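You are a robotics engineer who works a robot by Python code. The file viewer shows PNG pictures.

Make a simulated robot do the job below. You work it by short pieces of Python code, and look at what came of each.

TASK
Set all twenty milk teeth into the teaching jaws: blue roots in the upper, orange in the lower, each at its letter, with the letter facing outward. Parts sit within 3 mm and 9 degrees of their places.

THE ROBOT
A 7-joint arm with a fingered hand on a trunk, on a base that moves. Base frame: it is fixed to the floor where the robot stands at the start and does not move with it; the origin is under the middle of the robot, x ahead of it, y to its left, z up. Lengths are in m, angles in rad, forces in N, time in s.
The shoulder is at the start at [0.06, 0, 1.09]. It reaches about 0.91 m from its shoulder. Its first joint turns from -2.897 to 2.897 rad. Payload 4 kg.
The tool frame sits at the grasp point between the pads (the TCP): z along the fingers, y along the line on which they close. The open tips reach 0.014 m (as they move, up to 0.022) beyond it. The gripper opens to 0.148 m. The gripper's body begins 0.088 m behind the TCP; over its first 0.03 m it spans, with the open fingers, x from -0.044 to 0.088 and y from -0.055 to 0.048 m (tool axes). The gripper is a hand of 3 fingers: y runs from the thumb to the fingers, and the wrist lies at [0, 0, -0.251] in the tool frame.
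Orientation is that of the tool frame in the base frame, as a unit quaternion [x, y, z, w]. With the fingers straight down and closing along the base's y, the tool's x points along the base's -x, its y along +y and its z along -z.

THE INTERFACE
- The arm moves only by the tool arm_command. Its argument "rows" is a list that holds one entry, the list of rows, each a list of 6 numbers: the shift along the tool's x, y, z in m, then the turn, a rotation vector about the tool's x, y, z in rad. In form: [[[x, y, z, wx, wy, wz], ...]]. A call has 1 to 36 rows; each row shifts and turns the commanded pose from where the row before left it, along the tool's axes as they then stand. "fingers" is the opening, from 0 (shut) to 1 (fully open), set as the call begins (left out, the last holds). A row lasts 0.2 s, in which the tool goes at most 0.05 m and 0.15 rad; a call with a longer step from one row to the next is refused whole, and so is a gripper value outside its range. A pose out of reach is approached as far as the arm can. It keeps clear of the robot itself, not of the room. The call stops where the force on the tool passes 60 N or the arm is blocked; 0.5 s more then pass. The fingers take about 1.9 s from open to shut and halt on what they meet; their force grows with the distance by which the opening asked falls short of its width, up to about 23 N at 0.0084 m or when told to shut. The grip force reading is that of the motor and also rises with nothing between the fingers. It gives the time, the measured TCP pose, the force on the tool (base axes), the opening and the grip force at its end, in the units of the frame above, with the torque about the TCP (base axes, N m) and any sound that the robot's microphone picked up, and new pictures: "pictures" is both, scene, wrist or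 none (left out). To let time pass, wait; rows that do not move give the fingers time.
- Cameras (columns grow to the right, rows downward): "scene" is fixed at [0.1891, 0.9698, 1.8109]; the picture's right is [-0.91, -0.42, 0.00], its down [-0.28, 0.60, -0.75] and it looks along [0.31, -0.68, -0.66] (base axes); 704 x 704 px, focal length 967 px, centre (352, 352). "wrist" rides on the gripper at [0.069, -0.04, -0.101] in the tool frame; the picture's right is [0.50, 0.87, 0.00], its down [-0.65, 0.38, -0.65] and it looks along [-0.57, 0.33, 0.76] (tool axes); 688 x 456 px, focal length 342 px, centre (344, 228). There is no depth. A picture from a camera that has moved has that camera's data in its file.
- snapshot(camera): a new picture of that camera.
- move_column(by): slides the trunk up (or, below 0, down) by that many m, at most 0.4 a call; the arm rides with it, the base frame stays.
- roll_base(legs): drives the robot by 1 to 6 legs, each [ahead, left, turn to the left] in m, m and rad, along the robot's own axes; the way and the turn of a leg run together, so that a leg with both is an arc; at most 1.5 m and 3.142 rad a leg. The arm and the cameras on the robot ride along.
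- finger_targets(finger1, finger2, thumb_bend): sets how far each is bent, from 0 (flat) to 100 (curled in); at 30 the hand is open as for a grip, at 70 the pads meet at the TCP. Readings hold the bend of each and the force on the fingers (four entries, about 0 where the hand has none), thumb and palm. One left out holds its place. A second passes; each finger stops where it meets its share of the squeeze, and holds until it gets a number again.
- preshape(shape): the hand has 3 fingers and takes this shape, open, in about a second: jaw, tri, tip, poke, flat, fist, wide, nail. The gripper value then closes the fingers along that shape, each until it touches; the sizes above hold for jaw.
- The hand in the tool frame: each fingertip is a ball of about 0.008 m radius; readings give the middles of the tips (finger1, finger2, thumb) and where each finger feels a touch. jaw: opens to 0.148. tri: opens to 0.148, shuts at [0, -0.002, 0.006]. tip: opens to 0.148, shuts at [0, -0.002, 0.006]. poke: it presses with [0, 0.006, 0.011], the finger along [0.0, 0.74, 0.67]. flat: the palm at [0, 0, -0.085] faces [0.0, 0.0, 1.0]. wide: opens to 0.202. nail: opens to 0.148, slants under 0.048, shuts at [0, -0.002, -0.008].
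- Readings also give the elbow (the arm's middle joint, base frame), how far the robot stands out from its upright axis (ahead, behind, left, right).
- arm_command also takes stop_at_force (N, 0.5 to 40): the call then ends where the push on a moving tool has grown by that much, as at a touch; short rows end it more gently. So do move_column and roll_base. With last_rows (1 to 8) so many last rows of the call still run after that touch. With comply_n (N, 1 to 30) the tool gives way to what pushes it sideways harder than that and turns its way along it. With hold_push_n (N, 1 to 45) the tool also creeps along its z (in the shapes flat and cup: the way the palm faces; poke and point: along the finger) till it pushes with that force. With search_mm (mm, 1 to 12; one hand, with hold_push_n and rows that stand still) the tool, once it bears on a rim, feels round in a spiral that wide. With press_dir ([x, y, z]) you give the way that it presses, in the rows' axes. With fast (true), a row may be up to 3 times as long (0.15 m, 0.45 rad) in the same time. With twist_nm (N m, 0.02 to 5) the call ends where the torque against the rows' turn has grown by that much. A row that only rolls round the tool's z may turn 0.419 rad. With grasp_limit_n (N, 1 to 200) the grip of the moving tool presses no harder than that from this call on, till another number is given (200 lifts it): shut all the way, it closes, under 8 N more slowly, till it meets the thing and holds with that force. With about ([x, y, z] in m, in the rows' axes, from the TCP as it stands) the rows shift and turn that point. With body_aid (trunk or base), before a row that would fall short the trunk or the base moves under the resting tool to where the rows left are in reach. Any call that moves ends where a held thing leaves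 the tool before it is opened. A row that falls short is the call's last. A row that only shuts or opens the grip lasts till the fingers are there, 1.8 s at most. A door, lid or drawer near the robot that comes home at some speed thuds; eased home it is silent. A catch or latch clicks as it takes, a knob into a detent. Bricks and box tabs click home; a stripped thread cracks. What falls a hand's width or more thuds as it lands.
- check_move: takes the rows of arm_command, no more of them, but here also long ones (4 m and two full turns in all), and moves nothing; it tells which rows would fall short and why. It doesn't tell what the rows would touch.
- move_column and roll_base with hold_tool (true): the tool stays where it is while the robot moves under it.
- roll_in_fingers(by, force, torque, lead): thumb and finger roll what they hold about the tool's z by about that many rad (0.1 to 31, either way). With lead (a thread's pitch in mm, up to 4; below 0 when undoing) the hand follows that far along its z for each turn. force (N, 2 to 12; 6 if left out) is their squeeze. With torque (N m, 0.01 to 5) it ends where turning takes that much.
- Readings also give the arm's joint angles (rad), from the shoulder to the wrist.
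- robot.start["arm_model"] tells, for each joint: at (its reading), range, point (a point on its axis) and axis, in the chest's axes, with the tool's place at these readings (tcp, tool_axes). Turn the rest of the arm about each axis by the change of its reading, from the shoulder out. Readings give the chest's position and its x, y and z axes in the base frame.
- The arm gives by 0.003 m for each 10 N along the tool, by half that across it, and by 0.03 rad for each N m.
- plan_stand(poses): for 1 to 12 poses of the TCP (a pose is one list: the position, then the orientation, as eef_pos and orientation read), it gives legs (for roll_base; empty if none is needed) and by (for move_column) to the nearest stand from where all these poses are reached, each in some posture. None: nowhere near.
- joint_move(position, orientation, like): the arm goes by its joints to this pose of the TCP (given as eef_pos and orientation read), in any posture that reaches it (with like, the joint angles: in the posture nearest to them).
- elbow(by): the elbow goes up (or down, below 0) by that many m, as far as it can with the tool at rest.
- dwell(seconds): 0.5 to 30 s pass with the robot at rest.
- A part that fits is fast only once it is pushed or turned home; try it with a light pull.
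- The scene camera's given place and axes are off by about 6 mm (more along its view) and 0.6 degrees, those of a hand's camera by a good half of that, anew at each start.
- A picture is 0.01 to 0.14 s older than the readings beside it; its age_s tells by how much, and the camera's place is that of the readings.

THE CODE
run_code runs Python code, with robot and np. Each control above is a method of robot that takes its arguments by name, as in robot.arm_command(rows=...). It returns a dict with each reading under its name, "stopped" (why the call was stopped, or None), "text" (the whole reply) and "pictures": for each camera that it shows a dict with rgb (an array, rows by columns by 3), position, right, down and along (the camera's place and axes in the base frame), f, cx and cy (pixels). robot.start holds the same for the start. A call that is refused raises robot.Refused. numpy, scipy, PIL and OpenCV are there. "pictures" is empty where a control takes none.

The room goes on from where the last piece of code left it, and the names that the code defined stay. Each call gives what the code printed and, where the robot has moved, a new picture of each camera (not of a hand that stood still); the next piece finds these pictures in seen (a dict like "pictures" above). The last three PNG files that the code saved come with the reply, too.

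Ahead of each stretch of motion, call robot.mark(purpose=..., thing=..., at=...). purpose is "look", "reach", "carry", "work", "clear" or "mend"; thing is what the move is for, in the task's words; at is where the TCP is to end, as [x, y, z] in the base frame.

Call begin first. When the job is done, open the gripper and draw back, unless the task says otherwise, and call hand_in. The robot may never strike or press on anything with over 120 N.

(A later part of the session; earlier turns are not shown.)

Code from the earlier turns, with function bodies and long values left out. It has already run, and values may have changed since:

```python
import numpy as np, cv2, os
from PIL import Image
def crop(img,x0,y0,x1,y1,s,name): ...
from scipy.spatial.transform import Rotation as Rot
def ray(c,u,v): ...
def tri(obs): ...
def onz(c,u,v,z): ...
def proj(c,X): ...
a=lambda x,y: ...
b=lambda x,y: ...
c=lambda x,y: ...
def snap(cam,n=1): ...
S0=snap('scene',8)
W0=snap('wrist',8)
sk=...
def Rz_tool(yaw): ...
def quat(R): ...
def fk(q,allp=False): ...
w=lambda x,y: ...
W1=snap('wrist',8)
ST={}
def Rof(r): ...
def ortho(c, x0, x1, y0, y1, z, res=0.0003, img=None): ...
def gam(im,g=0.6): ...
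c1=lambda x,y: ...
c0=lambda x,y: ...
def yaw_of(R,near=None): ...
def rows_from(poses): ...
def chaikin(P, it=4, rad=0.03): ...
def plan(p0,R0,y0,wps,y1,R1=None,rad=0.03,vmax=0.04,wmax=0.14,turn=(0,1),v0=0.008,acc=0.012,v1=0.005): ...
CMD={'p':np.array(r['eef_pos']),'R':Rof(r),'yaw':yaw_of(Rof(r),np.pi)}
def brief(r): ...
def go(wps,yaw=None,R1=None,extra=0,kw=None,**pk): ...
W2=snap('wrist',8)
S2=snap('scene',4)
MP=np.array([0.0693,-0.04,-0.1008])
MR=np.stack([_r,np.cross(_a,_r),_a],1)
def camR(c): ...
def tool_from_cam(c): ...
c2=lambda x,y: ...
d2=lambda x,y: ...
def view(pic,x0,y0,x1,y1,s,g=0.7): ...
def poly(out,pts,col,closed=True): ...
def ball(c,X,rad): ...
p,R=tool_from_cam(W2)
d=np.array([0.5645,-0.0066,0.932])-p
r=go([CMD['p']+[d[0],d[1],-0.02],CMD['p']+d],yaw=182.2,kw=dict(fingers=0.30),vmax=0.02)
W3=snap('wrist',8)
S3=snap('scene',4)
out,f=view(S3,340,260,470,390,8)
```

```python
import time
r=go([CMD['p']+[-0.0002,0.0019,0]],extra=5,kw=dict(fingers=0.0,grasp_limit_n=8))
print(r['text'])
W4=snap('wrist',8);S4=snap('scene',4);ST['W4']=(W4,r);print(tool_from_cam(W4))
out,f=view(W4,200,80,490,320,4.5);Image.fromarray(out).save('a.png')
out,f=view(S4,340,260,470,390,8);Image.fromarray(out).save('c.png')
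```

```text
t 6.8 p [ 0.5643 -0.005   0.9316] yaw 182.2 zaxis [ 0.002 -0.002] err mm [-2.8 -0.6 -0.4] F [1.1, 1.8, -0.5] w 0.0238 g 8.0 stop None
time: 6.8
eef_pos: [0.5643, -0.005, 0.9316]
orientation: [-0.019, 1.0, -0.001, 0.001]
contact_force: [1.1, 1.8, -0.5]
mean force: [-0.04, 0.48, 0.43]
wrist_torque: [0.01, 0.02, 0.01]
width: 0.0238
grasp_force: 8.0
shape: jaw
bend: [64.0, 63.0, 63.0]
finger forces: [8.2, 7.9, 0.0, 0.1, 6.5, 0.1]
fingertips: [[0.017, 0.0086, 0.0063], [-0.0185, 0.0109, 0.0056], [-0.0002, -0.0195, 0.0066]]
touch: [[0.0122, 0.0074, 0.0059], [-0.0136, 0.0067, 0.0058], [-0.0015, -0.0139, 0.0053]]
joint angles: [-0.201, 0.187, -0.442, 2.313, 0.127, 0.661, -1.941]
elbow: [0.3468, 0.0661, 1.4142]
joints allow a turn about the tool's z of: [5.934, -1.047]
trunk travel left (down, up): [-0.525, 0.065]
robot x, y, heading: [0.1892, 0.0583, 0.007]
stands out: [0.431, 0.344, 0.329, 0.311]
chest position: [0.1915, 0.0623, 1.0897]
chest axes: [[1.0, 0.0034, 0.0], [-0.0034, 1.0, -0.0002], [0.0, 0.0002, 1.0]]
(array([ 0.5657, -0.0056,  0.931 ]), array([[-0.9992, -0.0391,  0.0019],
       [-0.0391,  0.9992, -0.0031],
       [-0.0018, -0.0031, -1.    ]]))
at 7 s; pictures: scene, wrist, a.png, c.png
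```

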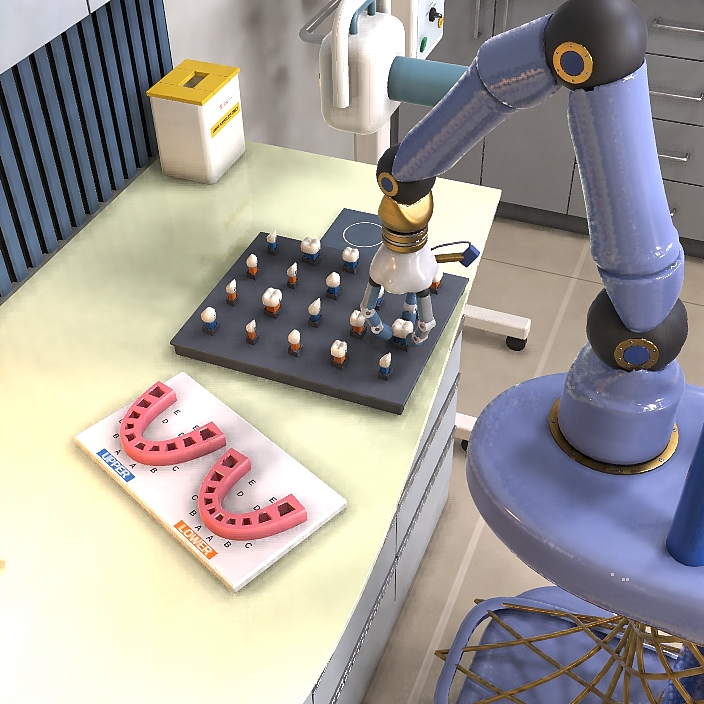

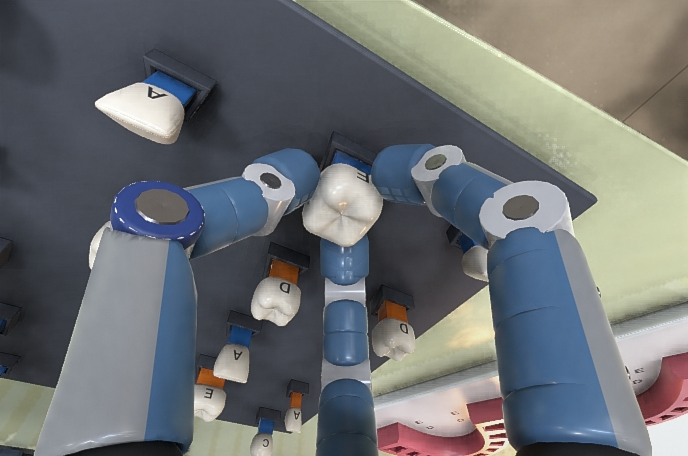

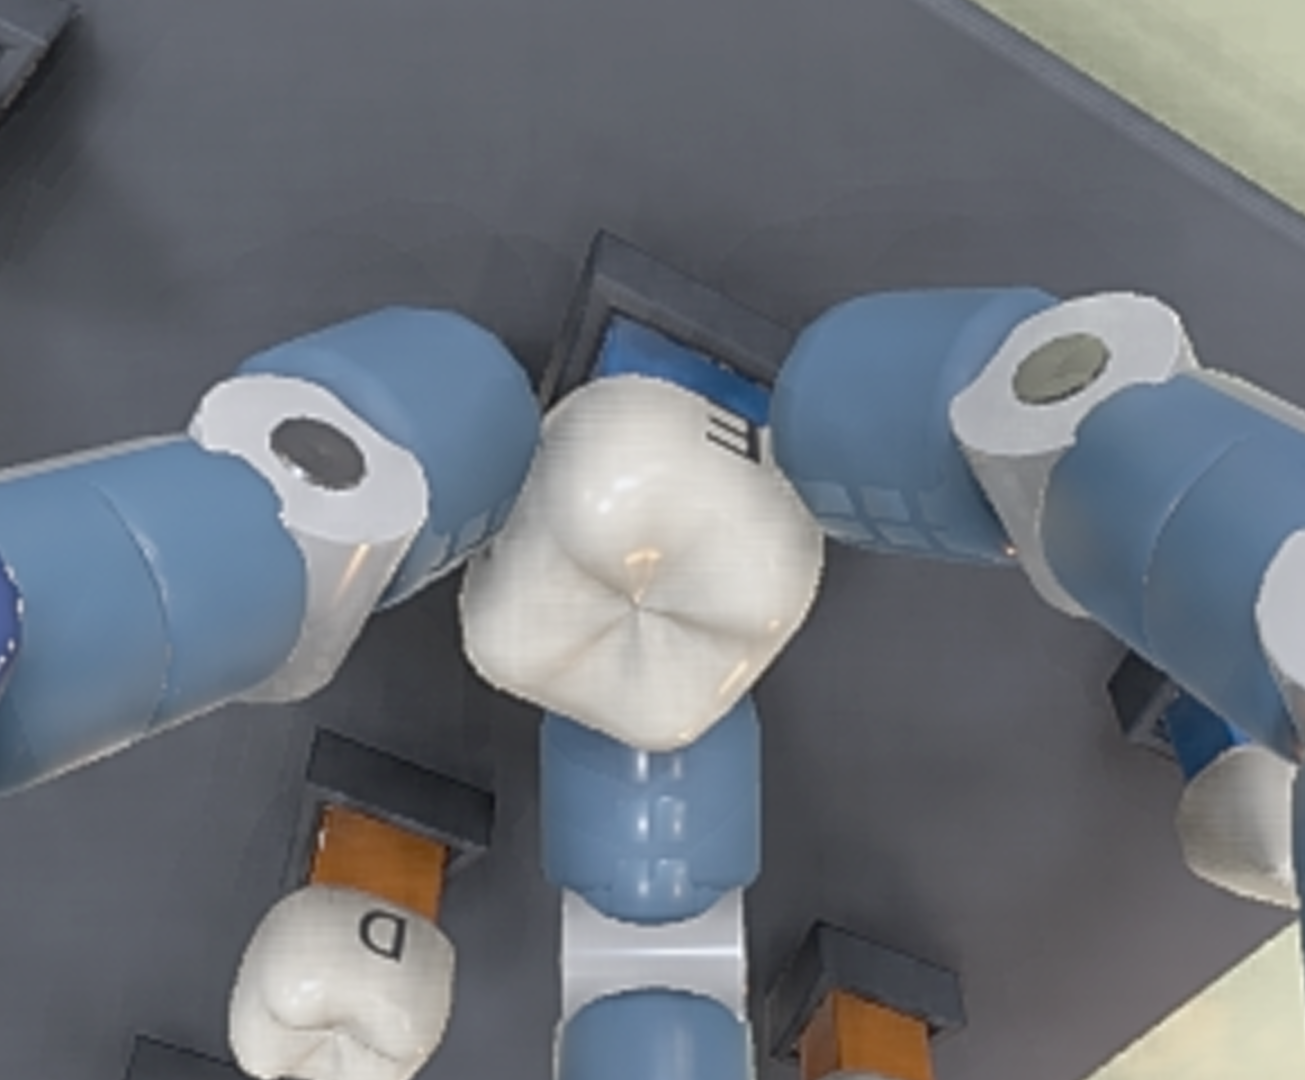

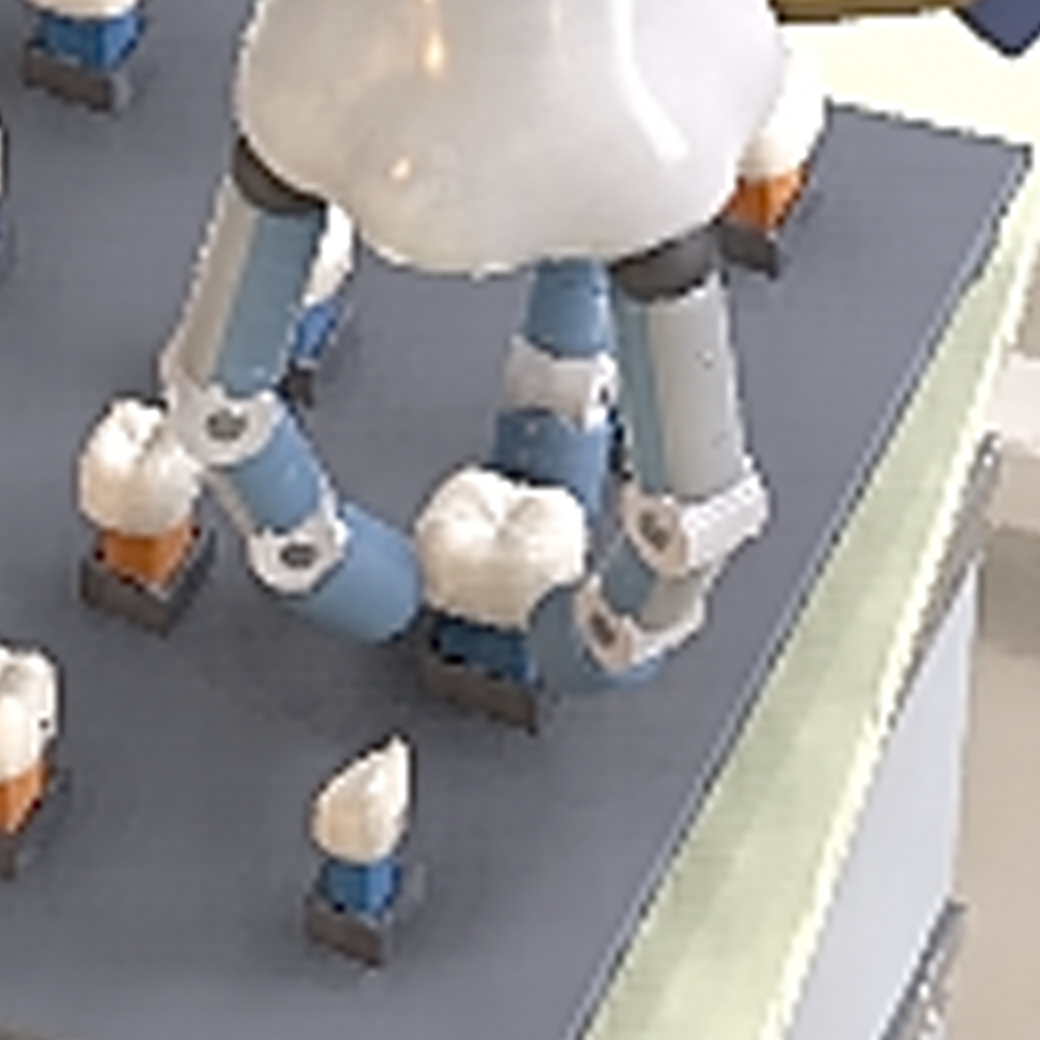

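```python
print(onz(*c1(937,842),0.898),onz(*b(390,128),0.898))
robot.mark(purpose="carry",thing="blue-rooted tooth E to the upper jaw",at=[0.829,0.22,0.995])
off=np.array([0.002,0.0007,0])
p0=CMD['p']
poses=plan(CMD['p'],CMD['R'],CMD['yaw'],[p0+[0,0,0.075],np.array([0.829,0.22,1.01])+off,np.array([0.829,0.22,0.995])+off],np.radians(-13),rad=0.045,turn=(0.08,0.98),v0=0.004,acc=0.004)
print(len(poses));print(robot.check_move(rows=[rows_from(poses)])['text'])
r=go([p0+[0,0,0.075],np.array([0.829,0.22,1.01])+off,np.array([0.829,0.22,0.995])+off],yaw=-13,rad=0.045,turn=(0.08,0.98),v0=0.004,acc=0.004)
print(r['text'])
W5=snap('wrist',8);S5=snap('scene',4);ST['W5']=(W5,r);print(tool_from_cam(W5))
out,f=view(W5,200,20,620,300,3.3,1.0);Image.fromarray(out).save('a.png')
out,f=view(S5,60,260,260,480,5,1.0);Image.fromarray(out).save('c.png')
```

```text
[0.836  0.2371 0.898 ] [0.828  0.2155 0.898 ]
30
every row is in reach
fingertips at the last pose, as now bent (base frame): [[0.845, 0.207, 0.989], [0.81, 0.214, 0.989], [0.835, 0.239, 0.989]]
t 13.0 p [0.8301 0.2192 0.9942] yaw -13.2 zaxis [-0.004   0.0005] err mm [-0.9 -1.5 -0.8] F [-0.2, -0.6, -0.9] w 0.0241 g 7.8 stop None
time: 13.0
eef_pos: [0.8301, 0.2192, 0.9942]
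orientation: [0.993, -0.115, -0.002, 0.0]
contact_force: [-0.2, -0.6, -0.9]
wrist_torque: [-0.01, -0.01, -0.02]
width: 0.0241
grasp_force: 7.8
shape: jaw
bend: [64.0, 63.0, 63.0]
finger forces: [7.6, 7.5, 0.1, 0.1, 6.6, 0.0]
fingertips: [[0.0175, 0.0103, 0.0062], [-0.0185, 0.0109, 0.0056], [-0.0003, -0.0197, 0.0055]]
touch: [[0.012, 0.0074, 0.0059], [-0.0145, 0.0066, 0.0061], [-0.0008, -0.0138, 0.0044]]
joint angles: [-0.585, 0.953, -0.754, 0.949, 0.599, 1.426, 1.792]
elbow: [0.5053, 0.2013, 1.2616]
joints allow a turn about the tool's z of: [1.396, -5.236]
trunk travel left (down, up): [-0.525, 0.065]
robot x, y, heading: [0.1892, 0.0583, 0.007]
stands out: [0.743, 0.344, 0.329, 0.311]
chest position: [0.1914, 0.0623, 1.0893]
chest axes: [[1.0, 0.0034, 0.0], [-0.0034, 1.0, -0.0001], [0.0, 0.0001, 1.0]]
(array([0.8292, 0.219 , 0.9947]), array([[ 0.9739, -0.2272, -0.0018],
       [-0.2272, -0.9739, -0.0007],
       [-0.0016,  0.001 , -1.    ]]))
at 13 s; pictures: scene, wrist, a.png, c.png
```

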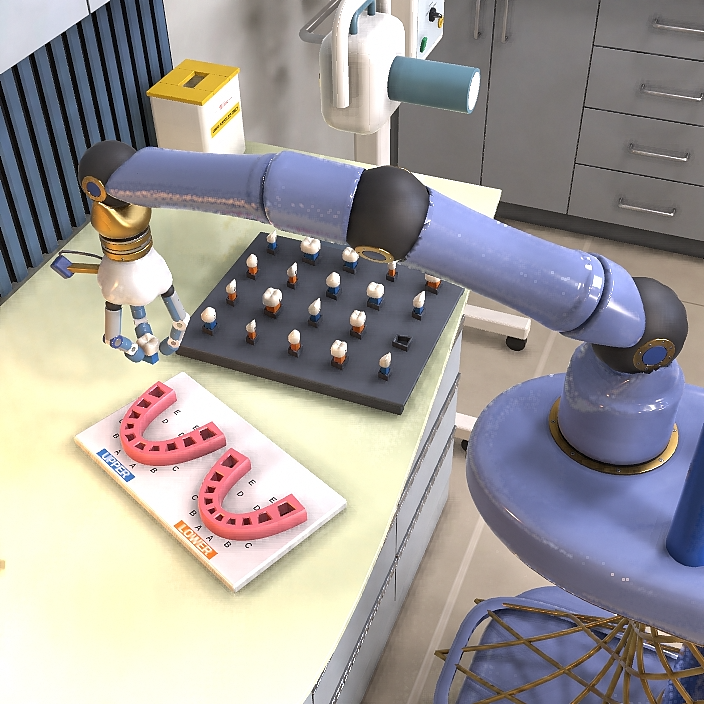

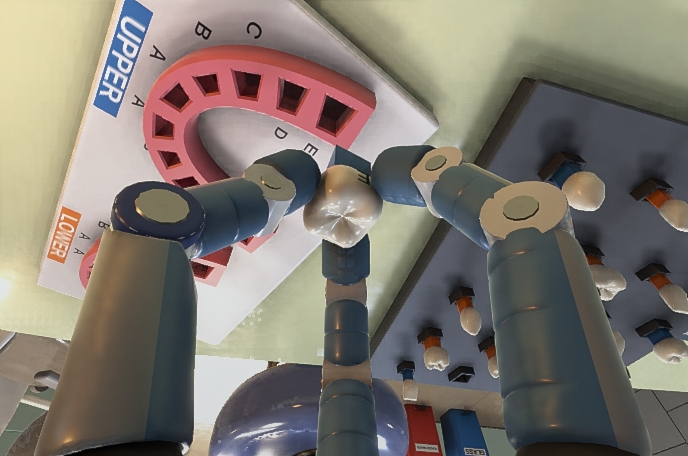

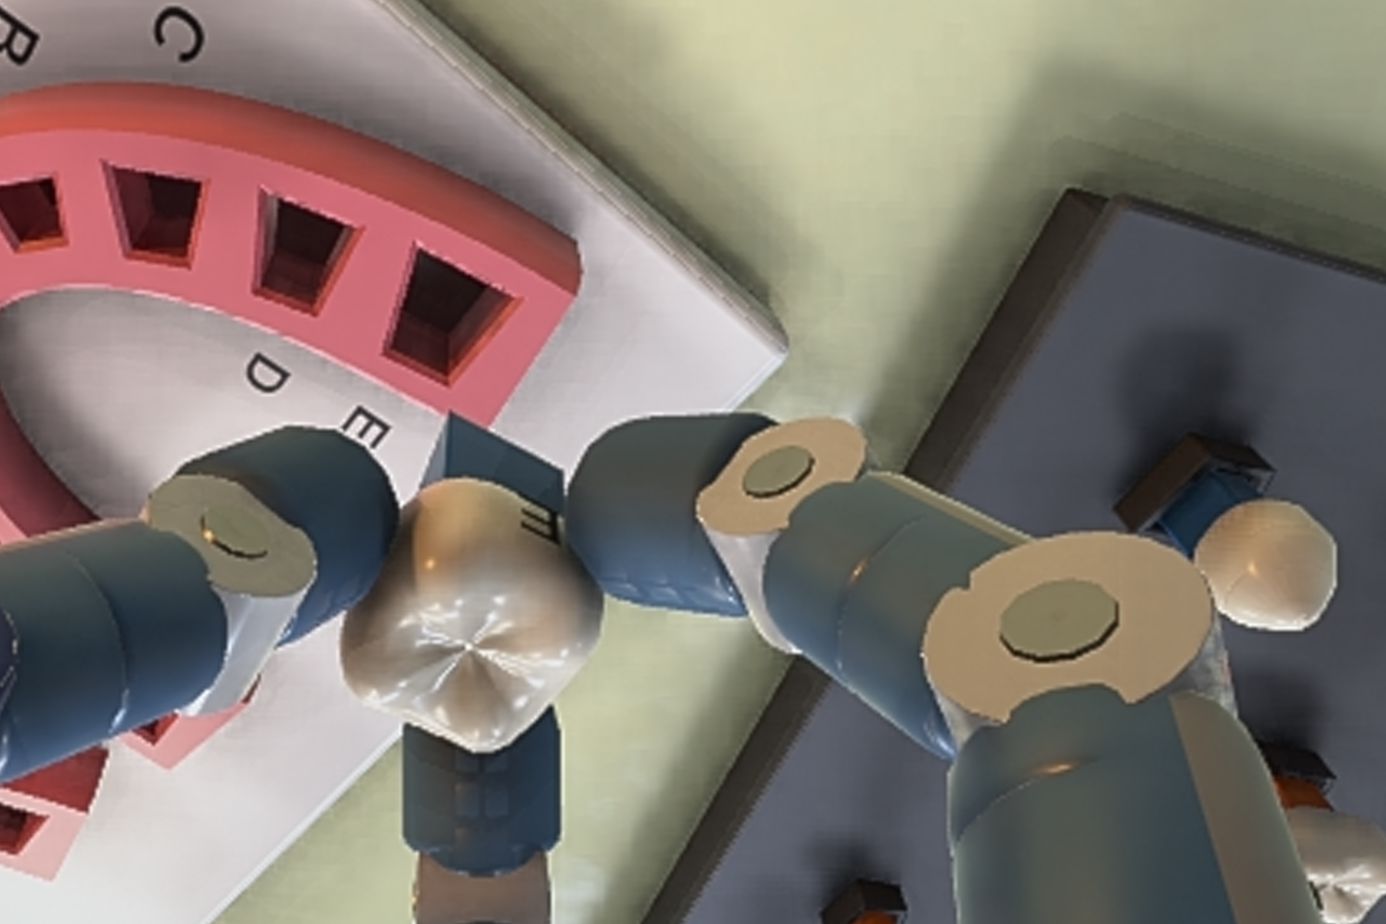

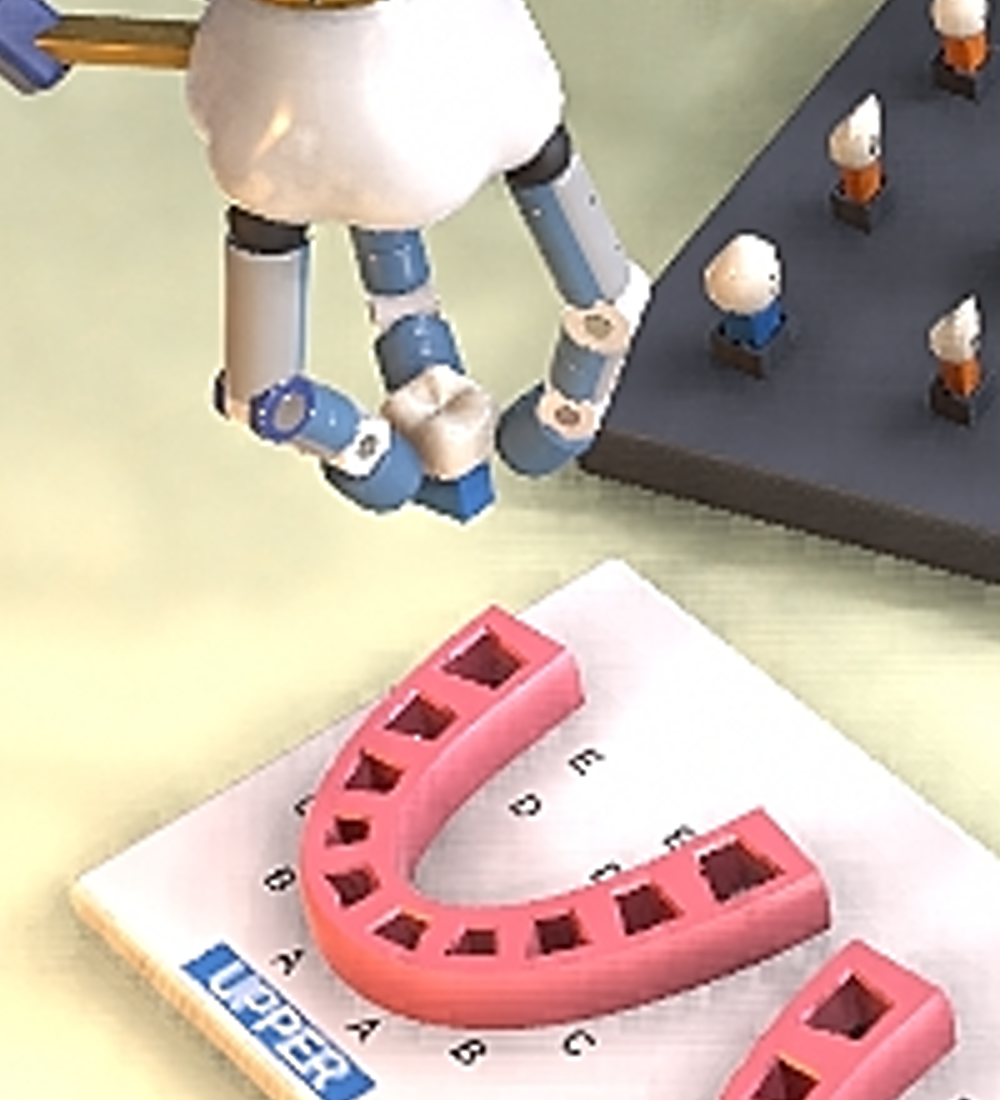

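```python
def save(out,n): Image.fromarray(out).save(n)
def grid(out,x0,y0,s,step=10):
    h,w=out.shape[:2]
    for x in range(int(np.ceil(x0/step))*step,int(x0+w/s)+1,step):
        X=int((x-x0)*s);cv2.line(out,(X,0),(X,8),(255,255,0),1);cv2.putText(out,str(x),(X+2,20),0,0.4,(255,255,0),1)
    for y in range(int(np.ceil(y0/step))*step,int(y0+h/s)+1,step):
        Y=int((y-y0)*s);cv2.line(out,(0,Y),(8,Y),(255,255,0),1);cv2.putText(out,str(y),(10,Y+4),0,0.4,(255,255,0),1)
out,f=view(W5,260,65,390,195,9,0.7);save(out,'a.png')
out,f=view(W5,135,50,275,200,8,0.7);save(out,'b.png')
out,f=view(W5,360,60,688,400,4,0.6);save(out,'c.png')
```

```text
at 13 s; pictures: a.png, b.png, c.png
```

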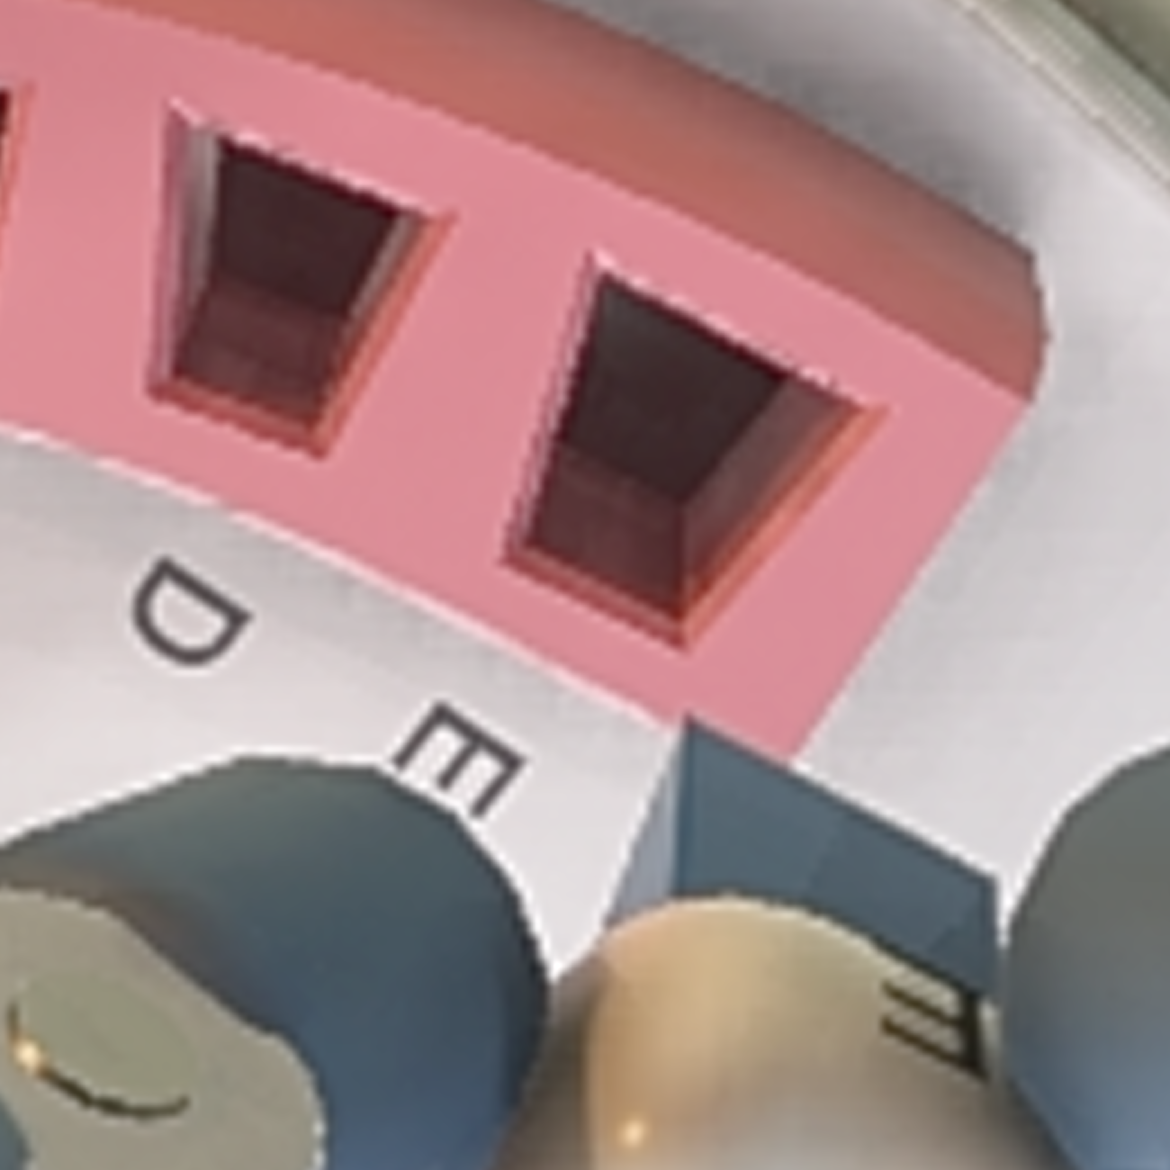

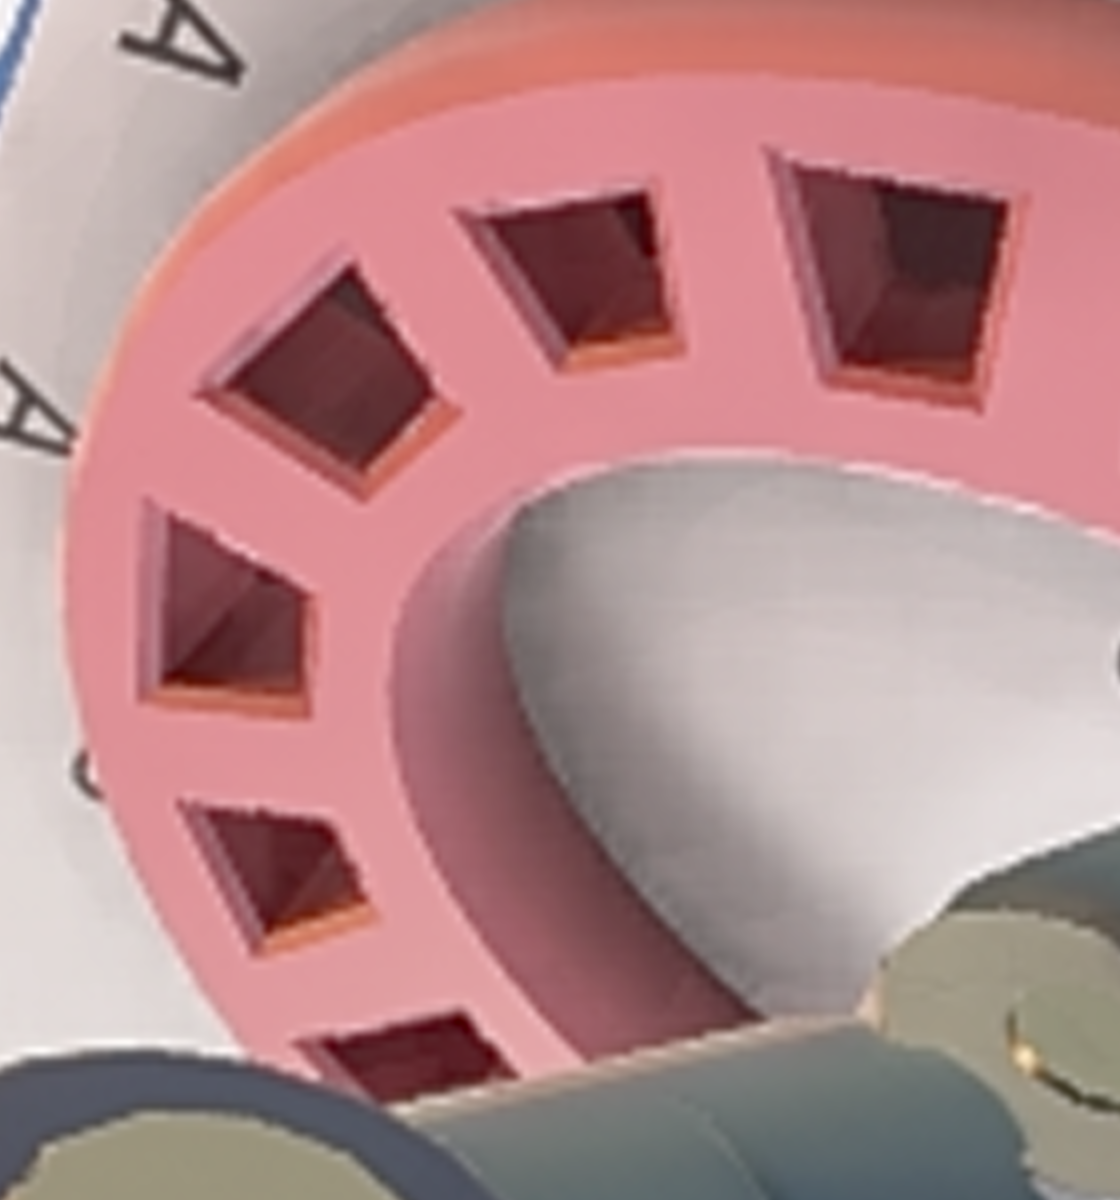

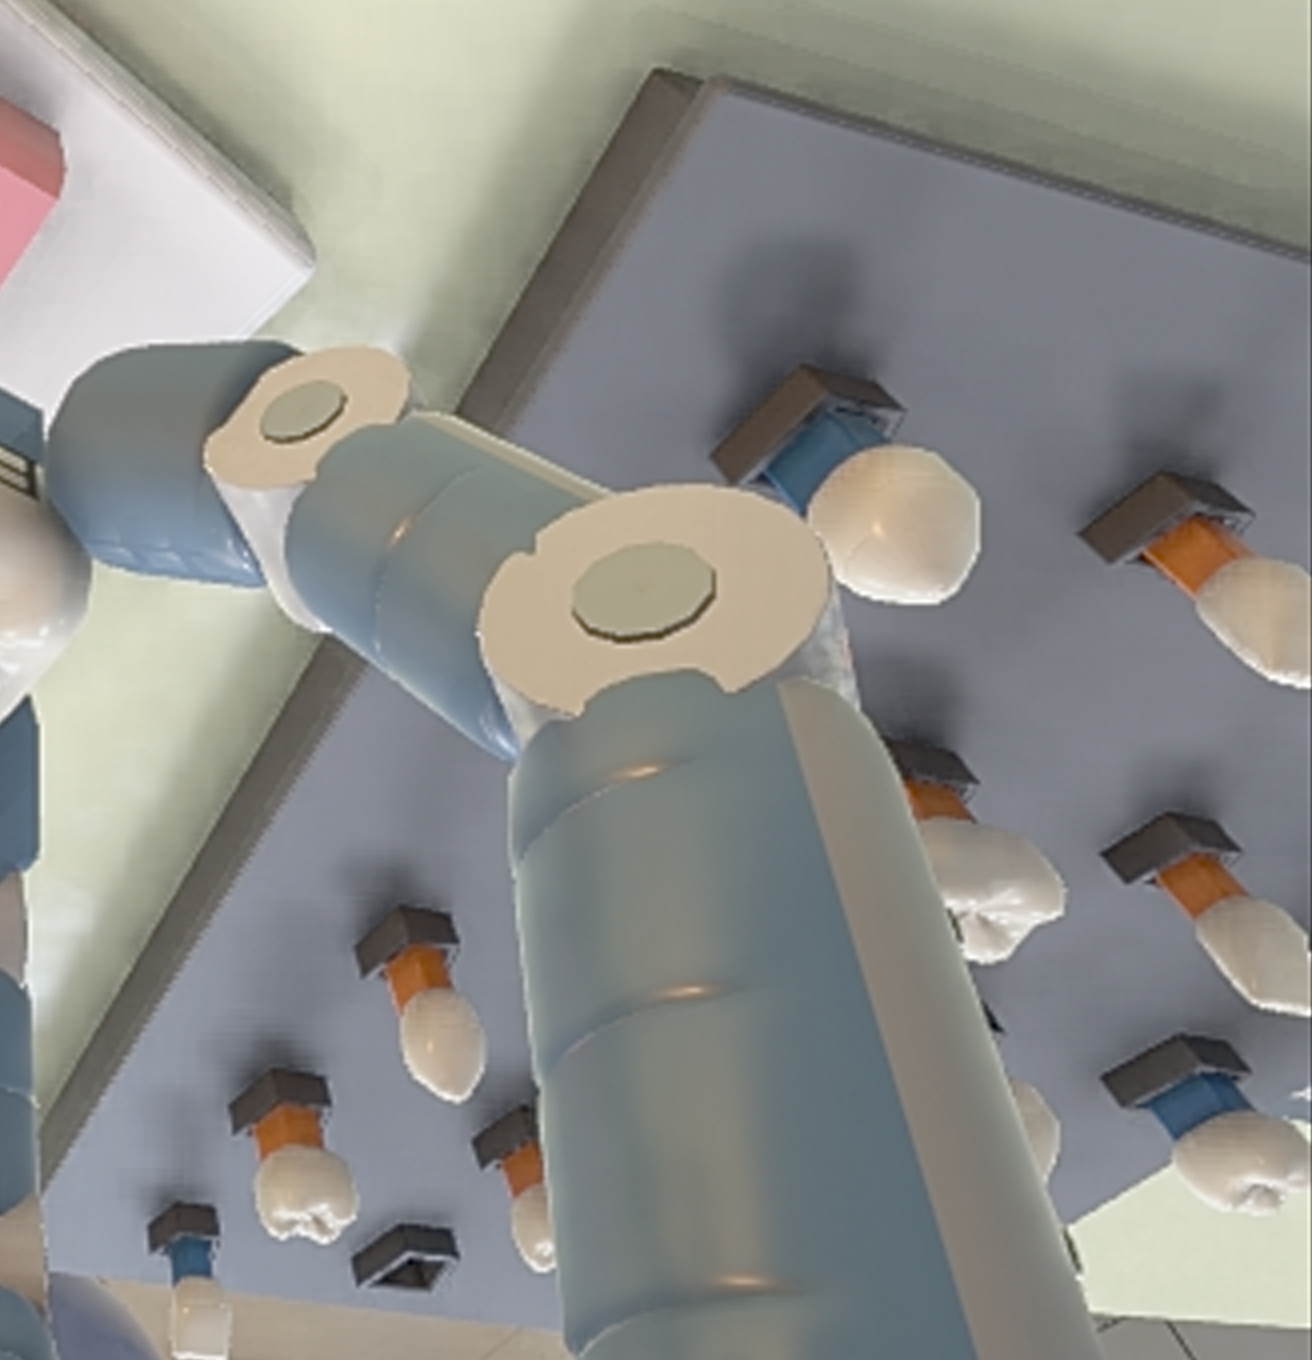

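```python
from scipy.optimize import least_squares
PICS=dict(W0=W0,W1=W1,W2=W2,W3=W3,W4=W4,W5=W5,S=S0)
OBS={}
def add(cam,x0,y0,s,**pts):
    for k,(x,y) in pts.items(): OBS.setdefault(k,{})[cam]=(x0+x/s,y0+y/s)
add('W2',140,10,5,E_BL=(948,430),E_TL=(945,463),E_BR=(1158,555),E_TR=(1160,588),A_BL=(252,85),A_TL=(223,101),A_BR=(494,218),A_TR=(474,243),fE=(995,745))
add('W3',200,80,4.5,E_BL=(628,242),E_TL=(624,283),E_BR=(857,369),E_TR=(860,414),fE=(683,615),D_BL=(340,734),D_TL=(324,787),D_BR=(515,799),D_TR=(512,857),fD=(365,1035),D2_BL=(835,926),D2_BR=(975,978))
add('W4',200,80,4.5,E_BL=(602,229),E_TL=(596,272),D_BL=(319,729),D_TL=(305,783),D_BR=(495,794),D_TR=(490,851),fD=(338,1032),D2_BL=(819,920),D2_BR=(960,972))
add('W2',180,100,4,D_BL=(387,382),D_TL=(379,420),D_BR=(519,438),D_TR=(516,475),fD=(404,594),D2_BL=(762,549),D2_BR=(873,594),fD2=(808,760))
add('W1',360,15,10,fE=(857,722),E_BL=(757,418),A_BL=(103,70))
add('W0',315,195,12,fE=(820,607),E_BL=(762,288))
add('W1',130,20,3,fD=(817,377),fD2=(980,461),fuD=(634,287),fuD2=(355,362),T3=(153,614),T4=(725,812),B2=(829,766),X1=(258,122),X2=(180,421))
add('W0',205,170,5,fD=(762,530),fuD=(535,452))
add('W0',180,130,3,T1=(243,40),T2=(862,318),T3=(45,548),B1=(1090,422),B2=(583,635),X1=(125,253),X2=(64,420))
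add('S',160,200,4,T1=(1235,313),T2=(972,822),T3=(402,128),T4=(42,571))
add('S',60,360,4,B1=(1147,563),B2=(492,47),lD=(421,245),lE=(469,209),lC=(243,243))
add('W5',360,60,4,T4=(714,78),B2=(313,266),fD2=(312,1218),E_BR=(355,1253),E_TR=(357,1278))
add('W5',260,65,9,lD=(188,612),lE=(457,760),sE_om=(592,250),sE_od=(897,411),sE_id=(688,652),sE_im=(498,560))
add('S',60,260,5,sE_od=(490,621),sE_om=(439,667),sE_im=(488,691),sE_id=(530,661))
add('W1',130,20,3,lD=(1006,802),lE=(982,785))
OBS['lC'].pop('S');OBS={k:v for k,v in OBS.items() if len(v)>1}
def mkcam(base,pos,R):
    c=dict(base);c.update(position=pos,right=R[:,0],down=R[:,1],along=R[:,2]);return c
def wcam(base,mount,dp=np.zeros(6)):
    p,R=tool_from_cam(base);R=Rot.from_rotvec(dp[3:]).as_matrix()@R;p=p+dp[:3]
    c=mkcam(base,p+R@(MP+mount[:3]),R@Rot.from_rotvec(mount[3:]).as_matrix()@MR);c['tp']=p;c['tR']=R;return c
def scam(base,d): return mkcam(base,base['position']+d[:3],Rot.from_rotvec(d[3:]).as_matrix()@camR(base))
wn=[k for k in PICS if k!='S'];pn=list(OBS)
X0=np.array([tri([(PICS[c_],*uv) for c_,uv in OBS[k].items()])[0] for k in pn])
def unpack(x):
    cams={k:wcam(PICS[k],x[:6],x[12+6*i:18+6*i]) for i,k in enumerate(wn)};cams['S']=scam(S0,x[6:12]);return cams,x[12+6*len(wn):].reshape(-1,3)
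def res(x):
    cams,X=unpack(x);o=[]
    for k,P in zip(pn,X):
        for c_,uv in OBS[k].items(): o.extend((proj(cams[c_],P)-uv)/0.4)
    o.extend(x[:3]/0.002);o.extend(x[3:6]/0.005);o.extend(x[6:9]/0.006);o.extend(x[9:12]/0.008)
    d=x[12:12+6*len(wn)].reshape(-1,6);o.extend((d[:,:3]/0.0006).ravel());o.extend((d[:,3:]/0.0015).ravel())
    return np.array(o)
sol=least_squares(res,np.r_[np.zeros(12+6*len(wn)),X0.ravel()],loss='soft_l1',x_scale=0.001);x=sol.x
cams,X=unpack(x);sd=np.sqrt(np.diag(np.linalg.inv(sol.jac.T@sol.jac)))
print('mount',x[:6]*1000,sd[:6]*1000);print('scene',x[6:12]*1000);print((x[12:12+6*len(wn)].reshape(-1,6)*1000).round(2))
for k,P in zip(pn,X): print(k,P,{c_:(proj(cams[c_],P)-uv).round(1).tolist() for c_,uv in OBS[k].items()})
MOUNT=x[:6].copy();SCN=x[6:12].copy()
```

```text
mount [-2.4349  0.1246  0.4231 -2.4719 -3.3916  1.5135] [1.2828 1.0947 2.0504 2.6148 2.7363 3.3095]
scene [ 0.3551 -0.8993  4.6791  7.1384 -8.1264 -5.3714]
[[ 0.62  0.07  0.09  0.76 -1.07  0.03]
 [-0.32 -0.2   0.23 -1.52  0.66  3.03]
 [ 0.36  0.54 -0.77  0.29  0.6  -0.75]
 [-0.01 -0.43 -0.48 -0.8  -0.01  0.52]
 [-0.49  0.07 -0.    0.36 -0.14 -0.69]
 [-0.07  0.01  0.94 -0.59  0.49 -0.75]]
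E_BL [ 0.5538 -0.019   0.9022] {'W2': [0.4, 0.0], 'W3': [-0.0, -0.0], 'W4': [-0.0, 0.1], 'W1': [-0.2, -0.5], 'W0': [-0.5, 0.1]}
E_TL [ 0.5548 -0.0188  0.9084] {'W2': [-0.0, -0.0], 'W3': [-0.1, 0.2], 'W4': [0.2, -0.2]}
E_BR [0.5533 0.0063 0.902 ] {'W2': [0.1, 0.2], 'W3': [-0.3, -0.1], 'W5': [-0.8, 0.2]}
E_TR [0.5537 0.0062 0.9095] {'W2': [0.0, 0.3], 'W3': [0.1, -0.3], 'W5': [0.4, -0.0]}
A_BL [ 0.5612 -0.0869  0.902 ] {'W2': [-0.0, -0.0], 'W1': [0.0, 0.0]}
fE [ 0.5658 -0.0057  0.9343] {'W2': [-0.1, 0.0], 'W3': [0.3, 0.1], 'W1': [-0.4, -0.3], 'W0': [-0.0, -0.1]}
D_BL [ 0.6237 -0.0153  0.9025] {'W3': [0.1, 0.1], 'W4': [-0.2, -0.1], 'W2': [0.1, 0.0]}
D_TL [ 0.6267 -0.0146  0.9083] {'W3': [0.7, 0.2], 'W4': [-0.1, -0.2], 'W2': [-0.4, -0.0]}
D_BR [0.6222 0.0071 0.9026] {'W3': [0.0, 0.0], 'W4': [-0.0, -0.0], 'W2': [0.0, 0.0]}
D_TR [0.6222 0.0073 0.9118] {'W3': [-0.1, -0.1], 'W4': [0.1, 0.1], 'W2': [-0.0, -0.0]}
fD [ 0.633  -0.0031  0.9341] {'W3': [-0.5, 0.1], 'W4': [0.2, -0.1], 'W2': [-0.1, -0.4], 'W1': [0.3, 1.3], 'W0': [0.2, 0.1]}
D2_BL [0.6206 0.0539 0.9026] {'W3': [-0.1, -0.1], 'W4': [-0.2, 0.2], 'W2': [0.5, -0.1]}
D2_BR [0.6187 0.0759 0.9032] {'W3': [0.0, -0.2], 'W4': [0.0, 0.2], 'W2': [-0.0, 0.0]}
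fD2 [0.6294 0.0663 0.9366] {'W2': [-0.2, -0.3], 'W1': [0.7, 1.7], 'W5': [0.1, 0.0]}
fuD [ 0.6356 -0.0729  0.9351] {'W1': [0.2, 0.0], 'W0': [-0.2, -0.0]}
T3 [ 0.8857 -0.1758  0.9023] {'W1': [0.2, -0.0], 'W0': [-0.2, -0.0], 'S': [-0.0, -0.1]}
T4 [0.8743 0.1213 0.8997] {'W1': [0.3, -0.6], 'S': [-1.0, 0.0], 'W5': [0.1, 0.1]}
B2 [0.8294 0.1571 0.888 ] {'W1': [-0.5, 0.8], 'W0': [-0.0, 0.2], 'S': [1.0, 0.8], 'W5': [-0.0, -0.0]}
X1 [ 0.6713 -0.1994  0.878 ] {'W1': [-0.2, 0.0], 'W0': [0.3, -0.0]}
X2 [ 0.7982 -0.1935  0.8802] {'W1': [-0.3, 0.0], 'W0': [0.5, -0.0]}
T1 [ 0.5273 -0.1919  0.9037] {'W0': [-0.1, 0.2], 'S': [0.3, 0.3]}
T2 [0.5175 0.1048 0.9006] {'W0': [0.2, -0.5], 'S': [-0.4, -0.3]}
B1 [0.5222 0.274  0.8862] {'W0': [-0.1, 0.3], 'S': [0.2, 0.1]}
lD [0.7983 0.2528 0.8927] {'S': [0.1, -0.2], 'W5': [-0.1, -0.0], 'W1': [-0.1, -0.2]}
lE [0.7929 0.232  0.8932] {'S': [-0.1, -0.4], 'W5': [0.0, -0.1], 'W1': [0.6, -0.4]}
sE_om [0.8373 0.2327 0.9105] {'W5': [0.1, 0.1], 'S': [-0.7, 0.3]}
sE_od [0.8336 0.2124 0.9114] {'W5': [0.1, 0.1], 'S': [-0.4, 0.3]}
sE_id [0.8147 0.2204 0.9115] {'W5': [-0.1, -0.1], 'S': [0.2, -0.1]}
sE_im [0.8173 0.2337 0.9114] {'W5': [-0.1, -0.2], 'S': [1.5, -0.4]}
at 13 s; pictures: none, as the robot has not moved
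```

```python
from scipy.special import ndtr
ZG=0.9112
rims={0:[(260+x_/9,65+y_/9) for x_,y_ in [(897,411),(592,250),(498,560),(688,652)]],
 1:[(260+x_/9,65+y_/9) for x_,y_ in [(459,214),(170,98),(147,392),(322,461)]]}
for i,q in {2:[(1031,196),(762,142),(819,385),(984,413)],3:[(660,176),(450,207),(560,375),(687,354)],4:[(343,243),(192,395),(366,501),(464,409)],5:[(145,495),(135,700),(312,718),(320,590)],6:[(176,798),(255,958),(381,917),(333,812)]}.items():
    rims[i]=[(135+x_/8,50+y_/8) for x_,y_ in q]
for i,q in rims.items():
    P=np.array([onz(cams['W5'],*u,ZG)[:2] for u in q]);o=(P[0]+P[1])/2;n=(P[2]+P[3])/2
    t=(P[1]-P[0])+(P[2]-P[3])
    print(i,'c',(o+n)/2,'phi %.1f %.1f'%(np.degrees(np.arctan2(*(o-n)[::-1])),np.degrees(np.arctan2(t[1],t[0]))-90),'wo %.1f wi %.1f d %.1f'%tuple(1000*np.linalg.norm(v) for v in (P[1]-P[0],P[2]-P[3],o-n)))
for i,q in enumerate(sk): print(i,onz(cams['S'],*b(*q)[1:],ZG-0.0008))
for z in (0.900,0.9022,0.904):
    # root bottom corners with the hand as it stood at the grasp
    A_,B_=[onz(cams['W4'],260+x_/9,65+y_/9,z) for x_,y_ in [(689,714),(999,879)]];print(z,A_,B_,np.linalg.norm(A_-B_),np.degrees(np.arctan2(*(B_-A_)[1::-1]))+90)
print('floor',tri([(cams['W5'],260+685/9,65+499/9),(mkcam(S0,onz(cams['W5'],260+684/9,65+617/9,ZG-0.0012),np.diag([1,-1,-1.])),352,352)]))
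print({k:cams[k]['tp'] for k in wn})
```

```text
0 c [0.8257 0.2248] phi -12.4 -11.2 wo 20.8 wi 13.5 d 20.2
1 c [0.8295 0.2504] phi -5.3 -5.6 wo 17.4 wi 11.2 d 17.4
2 c [0.8292 0.2732] phi 7.3 6.0 wo 16.9 wi 11.0 d 14.9
3 c [0.8238 0.2928] phi 25.1 24.9 wo 14.1 wi 9.0 d 11.2
4 c [0.8116 0.3085] phi 54.6 53.2 wo 16.6 wi 10.8 d 11.5
5 c [0.7914 0.3166] phi 86.2 84.7 wo 16.6 wi 10.5 d 11.9
6 c [0.7717 0.3132] phi 113.1 -248.4 wo 13.9 wi 9.1 d 11.2
0 [0.8262 0.2242 0.9104]
1 [0.8311 0.2495 0.9104]
2 [0.8305 0.2728 0.9104]
3 [0.824  0.2934 0.9104]
4 [0.8119 0.3095 0.9104]
5 [0.7913 0.3175 0.9104]
6 [0.7722 0.3133 0.9104]
7 [0.7543 0.3021 0.9104]
8 [0.739  0.2854 0.9104]
9 [0.7235 0.2641 0.9104]
10 [0.674  0.2936 0.9104]
11 [0.6762 0.322  0.9104]
12 [0.6729 0.3437 0.9104]
13 [0.6656 0.3602 0.9104]
14 [0.6543 0.371  0.9104]
15 [0.6408 0.3766 0.9104]
16 [0.6254 0.3755 0.9104]
17 [0.6087 0.368  0.9104]
18 [0.5916 0.3544 0.9104]
19 [0.5743 0.3326 0.9104]
0.9 [ 0.5592 -0.0145  0.9   ] [0.5587 0.0028 0.9   ] 0.01731192561499915 181.7620907737234
0.9022 [ 0.5582 -0.015   0.9022] [0.5577 0.002  0.9022] 0.017021971801194892 181.76209077372323
0.904 [ 0.5574 -0.0155  0.904 ] [0.5569 0.0013 0.904 ] 0.01678473686262775 181.76209077372334
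floor (array([0.8162, 0.2212, 0.892 ]), [0.00011499766355276778, 0.00011499766355287267])
{'W0': array([ 0.3939, -0.1607,  1.1484]), 'W1': array([ 0.5865, -0.0969,  1.1481]), 'W2': array([ 0.5619, -0.0038,  0.9742]), 'W3': array([ 0.5651, -0.0083,  0.9315]), 'W4': array([ 0.5652, -0.0056,  0.931 ]), 'W5': array([0.8292, 0.219 , 0.9956])}
at 13 s; pictures: none, as the robot has not moved
```

```python
def trap(wo,wi,d,o=0.0):
    # local frame: x outward, y to its left; corners: outer-right, outer-left, inner-left, inner-right; offset o
    a_=np.arctan((wo-wi)/2/d);ko=np.tan(np.pi/4+a_/2);ki=np.tan(np.pi/4-a_/2)
    return np.array([[d/2+o,-wo/2-o*ko],[d/2+o,wo/2+o*ko],[-d/2-o,wi/2+o*ki],[-d/2-o,-wi/2-o*ki]])
def place(P2,x_,y_,phi,z):
    c_,s_=np.cos(phi),np.sin(phi);return np.c_[x_+c_*P2[:,0]-s_*P2[:,1],y_+s_*P2[:,0]+c_*P2[:,1],np.full(len(P2),z)]
def sdist(Q,pix):
    # signed distance (inside positive) of a convex picture polygon, and its winding
    E=np.roll(Q,-1,0)-Q;area=np.sum(Q[:,0]*np.roll(Q[:,1],-1)-Q[:,1]*np.roll(Q[:,0],-1));sg=np.sign(area)
    N=np.stack([-E[:,1],E[:,0]],1)*sg/(np.linalg.norm(E,axis=1)[:,None]+1e-9)
    return (pix@N.T-np.sum(N*Q,1)).min(1),area/2
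G=dict(zg=ZG,cw=0.001,cd=0.001,dep=0.019,sig=0.55)
def sock_cov(cam,s,pix,G):
    x_,y_,phi,wo,wi,d=s
    rim=proj(cam,place(trap(wo,wi,d),x_,y_,phi,G['zg']));t2=trap(wo,wi,d,-G['cw'])
    th=proj(cam,place(t2,x_,y_,phi,G['zg']-G['cd']));fl=proj(cam,place(t2,x_,y_,phi,G['zg']-G['dep']))
    dr,ar=sdist(rim,pix);dt,_=sdist(th,pix);din=np.minimum(dr,dt);sg=G['sig']
    cr=ndtr(dr/sg);ci=ndtr(din/sg);cols=[1-cr];ch=[];wl=[]
    for k in range(4):
        j=(k+1)%4
        dd,a_=sdist(np.array([rim[k],rim[j],th[j],th[k]]),pix);ch.append(ndtr(dd/sg)*(a_*ar>0)+1e-9*(a_*ar>0))
        dd,a_=sdist(np.array([th[k],th[j],fl[j],fl[k]]),pix);wl.append(ndtr(dd/sg)*(a_*ar>0))
    wl.append(ndtr(sdist(fl,pix)[0]/sg)+1e-9)
    ch=np.array(ch)**2;wl=np.array(wl);ch=ch/(ch.sum(0)+1e-30)*(cr-ci);wl=wl/(wl.sum(0)+1e-30)*ci
    return np.vstack([cols,ch,wl]).T
def sock_pix(cam,s,G,mask=None,m=3.0):
    rim=proj(cam,place(trap(*s[3:]),*s[:3],G['zg']));lo=np.floor(rim.min(0)-m-1).astype(int);hi=np.ceil(rim.max(0)+m+1).astype(int)
    H,W_=cam['rgb'].shape[:2];lo=np.maximum(lo,0);hi=np.minimum(hi,[W_,H])
    if (hi<=lo).any(): return None
    X_,Y_=np.meshgrid(np.arange(lo[0],hi[0]),np.arange(lo[1],hi[1]));ij=np.c_[X_.ravel(),Y_.ravel()]
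    d_=sdist(rim,ij+0.5)[0];k=(d_>-m)&(d_<m+3.5);n0=k.sum()
    if mask is not None: k&=~mask[ij[:,1],ij[:,0]]
    ij=ij[k]
    if len(ij)<max(30,0.45*n0): return None
    return ij+0.5,cam['rgb'][ij[:,1],ij[:,0]].astype(float)
def sock_res(cam,s,pp,G):
    A=sock_cov(cam,s,pp[0],G);c_=np.linalg.solve(A.T@A+0.05*np.eye(A.shape[1]),A.T@(pp[1]-pp[1].mean(0)))
    return (A@c_+pp[1].mean(0)-pp[1]).ravel()
def sock_draw(out,f,cam,s,G,col=(0,255,0)):
    poly(out,f(proj(cam,place(trap(*s[3:]),*s[:3],G['zg']))),col);poly(out,f(proj(cam,place(trap(*s[3:],-G['cw']),*s[:3],G['zg']-G['cd']))),(0,255,255))
SK0={}
for i,q in rims.items():
    P=np.array([onz(cams['W5'],*u,ZG)[:2] for u in q]);o=(P[0]+P[1])/2;n=(P[2]+P[3])/2;t=(P[1]-P[0])+(P[2]-P[3])
    SK0[i]=np.array([*(o+n)/2,np.arctan2(*(o-n)[::-1]),*[np.linalg.norm(v) for v in (P[1]-P[0],P[2]-P[3],o-n)]])
cam=cams['W5'];ids=list(SK0);PP={i:sock_pix(cam,SK0[i],G) for i in ids}
sc=np.array([1e-3,1e-3,0.1,1e-3,1e-3,1e-3])
def rr_(x):
    g=dict(G,cw=G['cw']+x[0]*1e-3,cd=G['cd']+x[1]*1e-3,sig=G['sig']+x[2],dep=G['dep']+x[3]*1e-3)
    return np.concatenate([sock_res(cam,SK0[i]+x[4+6*k:10+6*k]*sc,PP[i],g) for k,i in enumerate(ids)])
def lsq(fun,n,step=0.03,fs=8,it=25,x0=None):
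    x=np.zeros(n) if x0 is None else x0.copy();r0=fun(x);lam=1e-3
    cost=lambda r:np.sum(np.log1p((r/fs)**2))
    for _ in range(it):
        w=1/np.sqrt(1+(r0/fs)**2);J=np.stack([(fun(x+step*e)-r0)/step for e in np.eye(n)],1)*w[:,None]
        H=J.T@J;g=J.T@(r0*w);ok=False
        for _ in range(6):
            dx=-np.linalg.solve(H+lam*np.diag(np.diag(H))+1e-9*np.eye(n),g);r1=fun(x+dx)
            if cost(r1)<cost(r0): x=x+dx;r0=r1;lam/=4;ok=True;break
            lam*=8
        if not ok or np.abs(dx).max()<0.004: break
    return x,r0
t=time.time();x,r0=lsq(rr_,4+6*len(ids));print(time.time()-t,x[:4],r0.std())
G.update(cw=G['cw']+x[0]*1e-3,cd=G['cd']+x[1]*1e-3,sig=G['sig']+x[2],dep=G['dep']+x[3]*1e-3);print(G)
out,f=view(W5,140,55,380,190,6,0.8)
for k,i in enumerate(ids):
    SK0[i]=SK0[i]+x[4+6*k:10+6*k]*sc;s_=SK0[i];print(i,s_[:2],np.degrees(s_[2]).round(1),(s_[3:]*1000).round(2));sock_draw(out,f,cam,s_,G)
save(out,'a.png')
```

```text
10.252615213394165 [ 0.2769  0.1442 -0.2851 -0.112 ] 7.480134492090965
{'zg': 0.9112, 'cw': np.float64(0.0012768763084032735), 'cd': np.float64(0.0011442476338784492), 'dep': np.float64(0.018887962705673136), 'sig': np.float64(0.26493004399422154)}
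0 [0.8257 0.2249] -11.4 [20.81 13.57 20.45]
1 [0.8295 0.2503] -4.8 [17.57 11.45 17.46]
2 [0.8292 0.2732] 7.1 [16.96 10.93 15.07]
3 [0.8239 0.2928] 24.9 [14.34  9.18 11.45]
4 [0.8116 0.3087] 52.0 [17.22 10.66 12.06]
5 [0.7912 0.3166] 84.9 [17.34 10.7  12.09]
6 [0.7716 0.3133] 112.0 [14.46  9.11 11.48]
at 13 s; pictures: a.png
```

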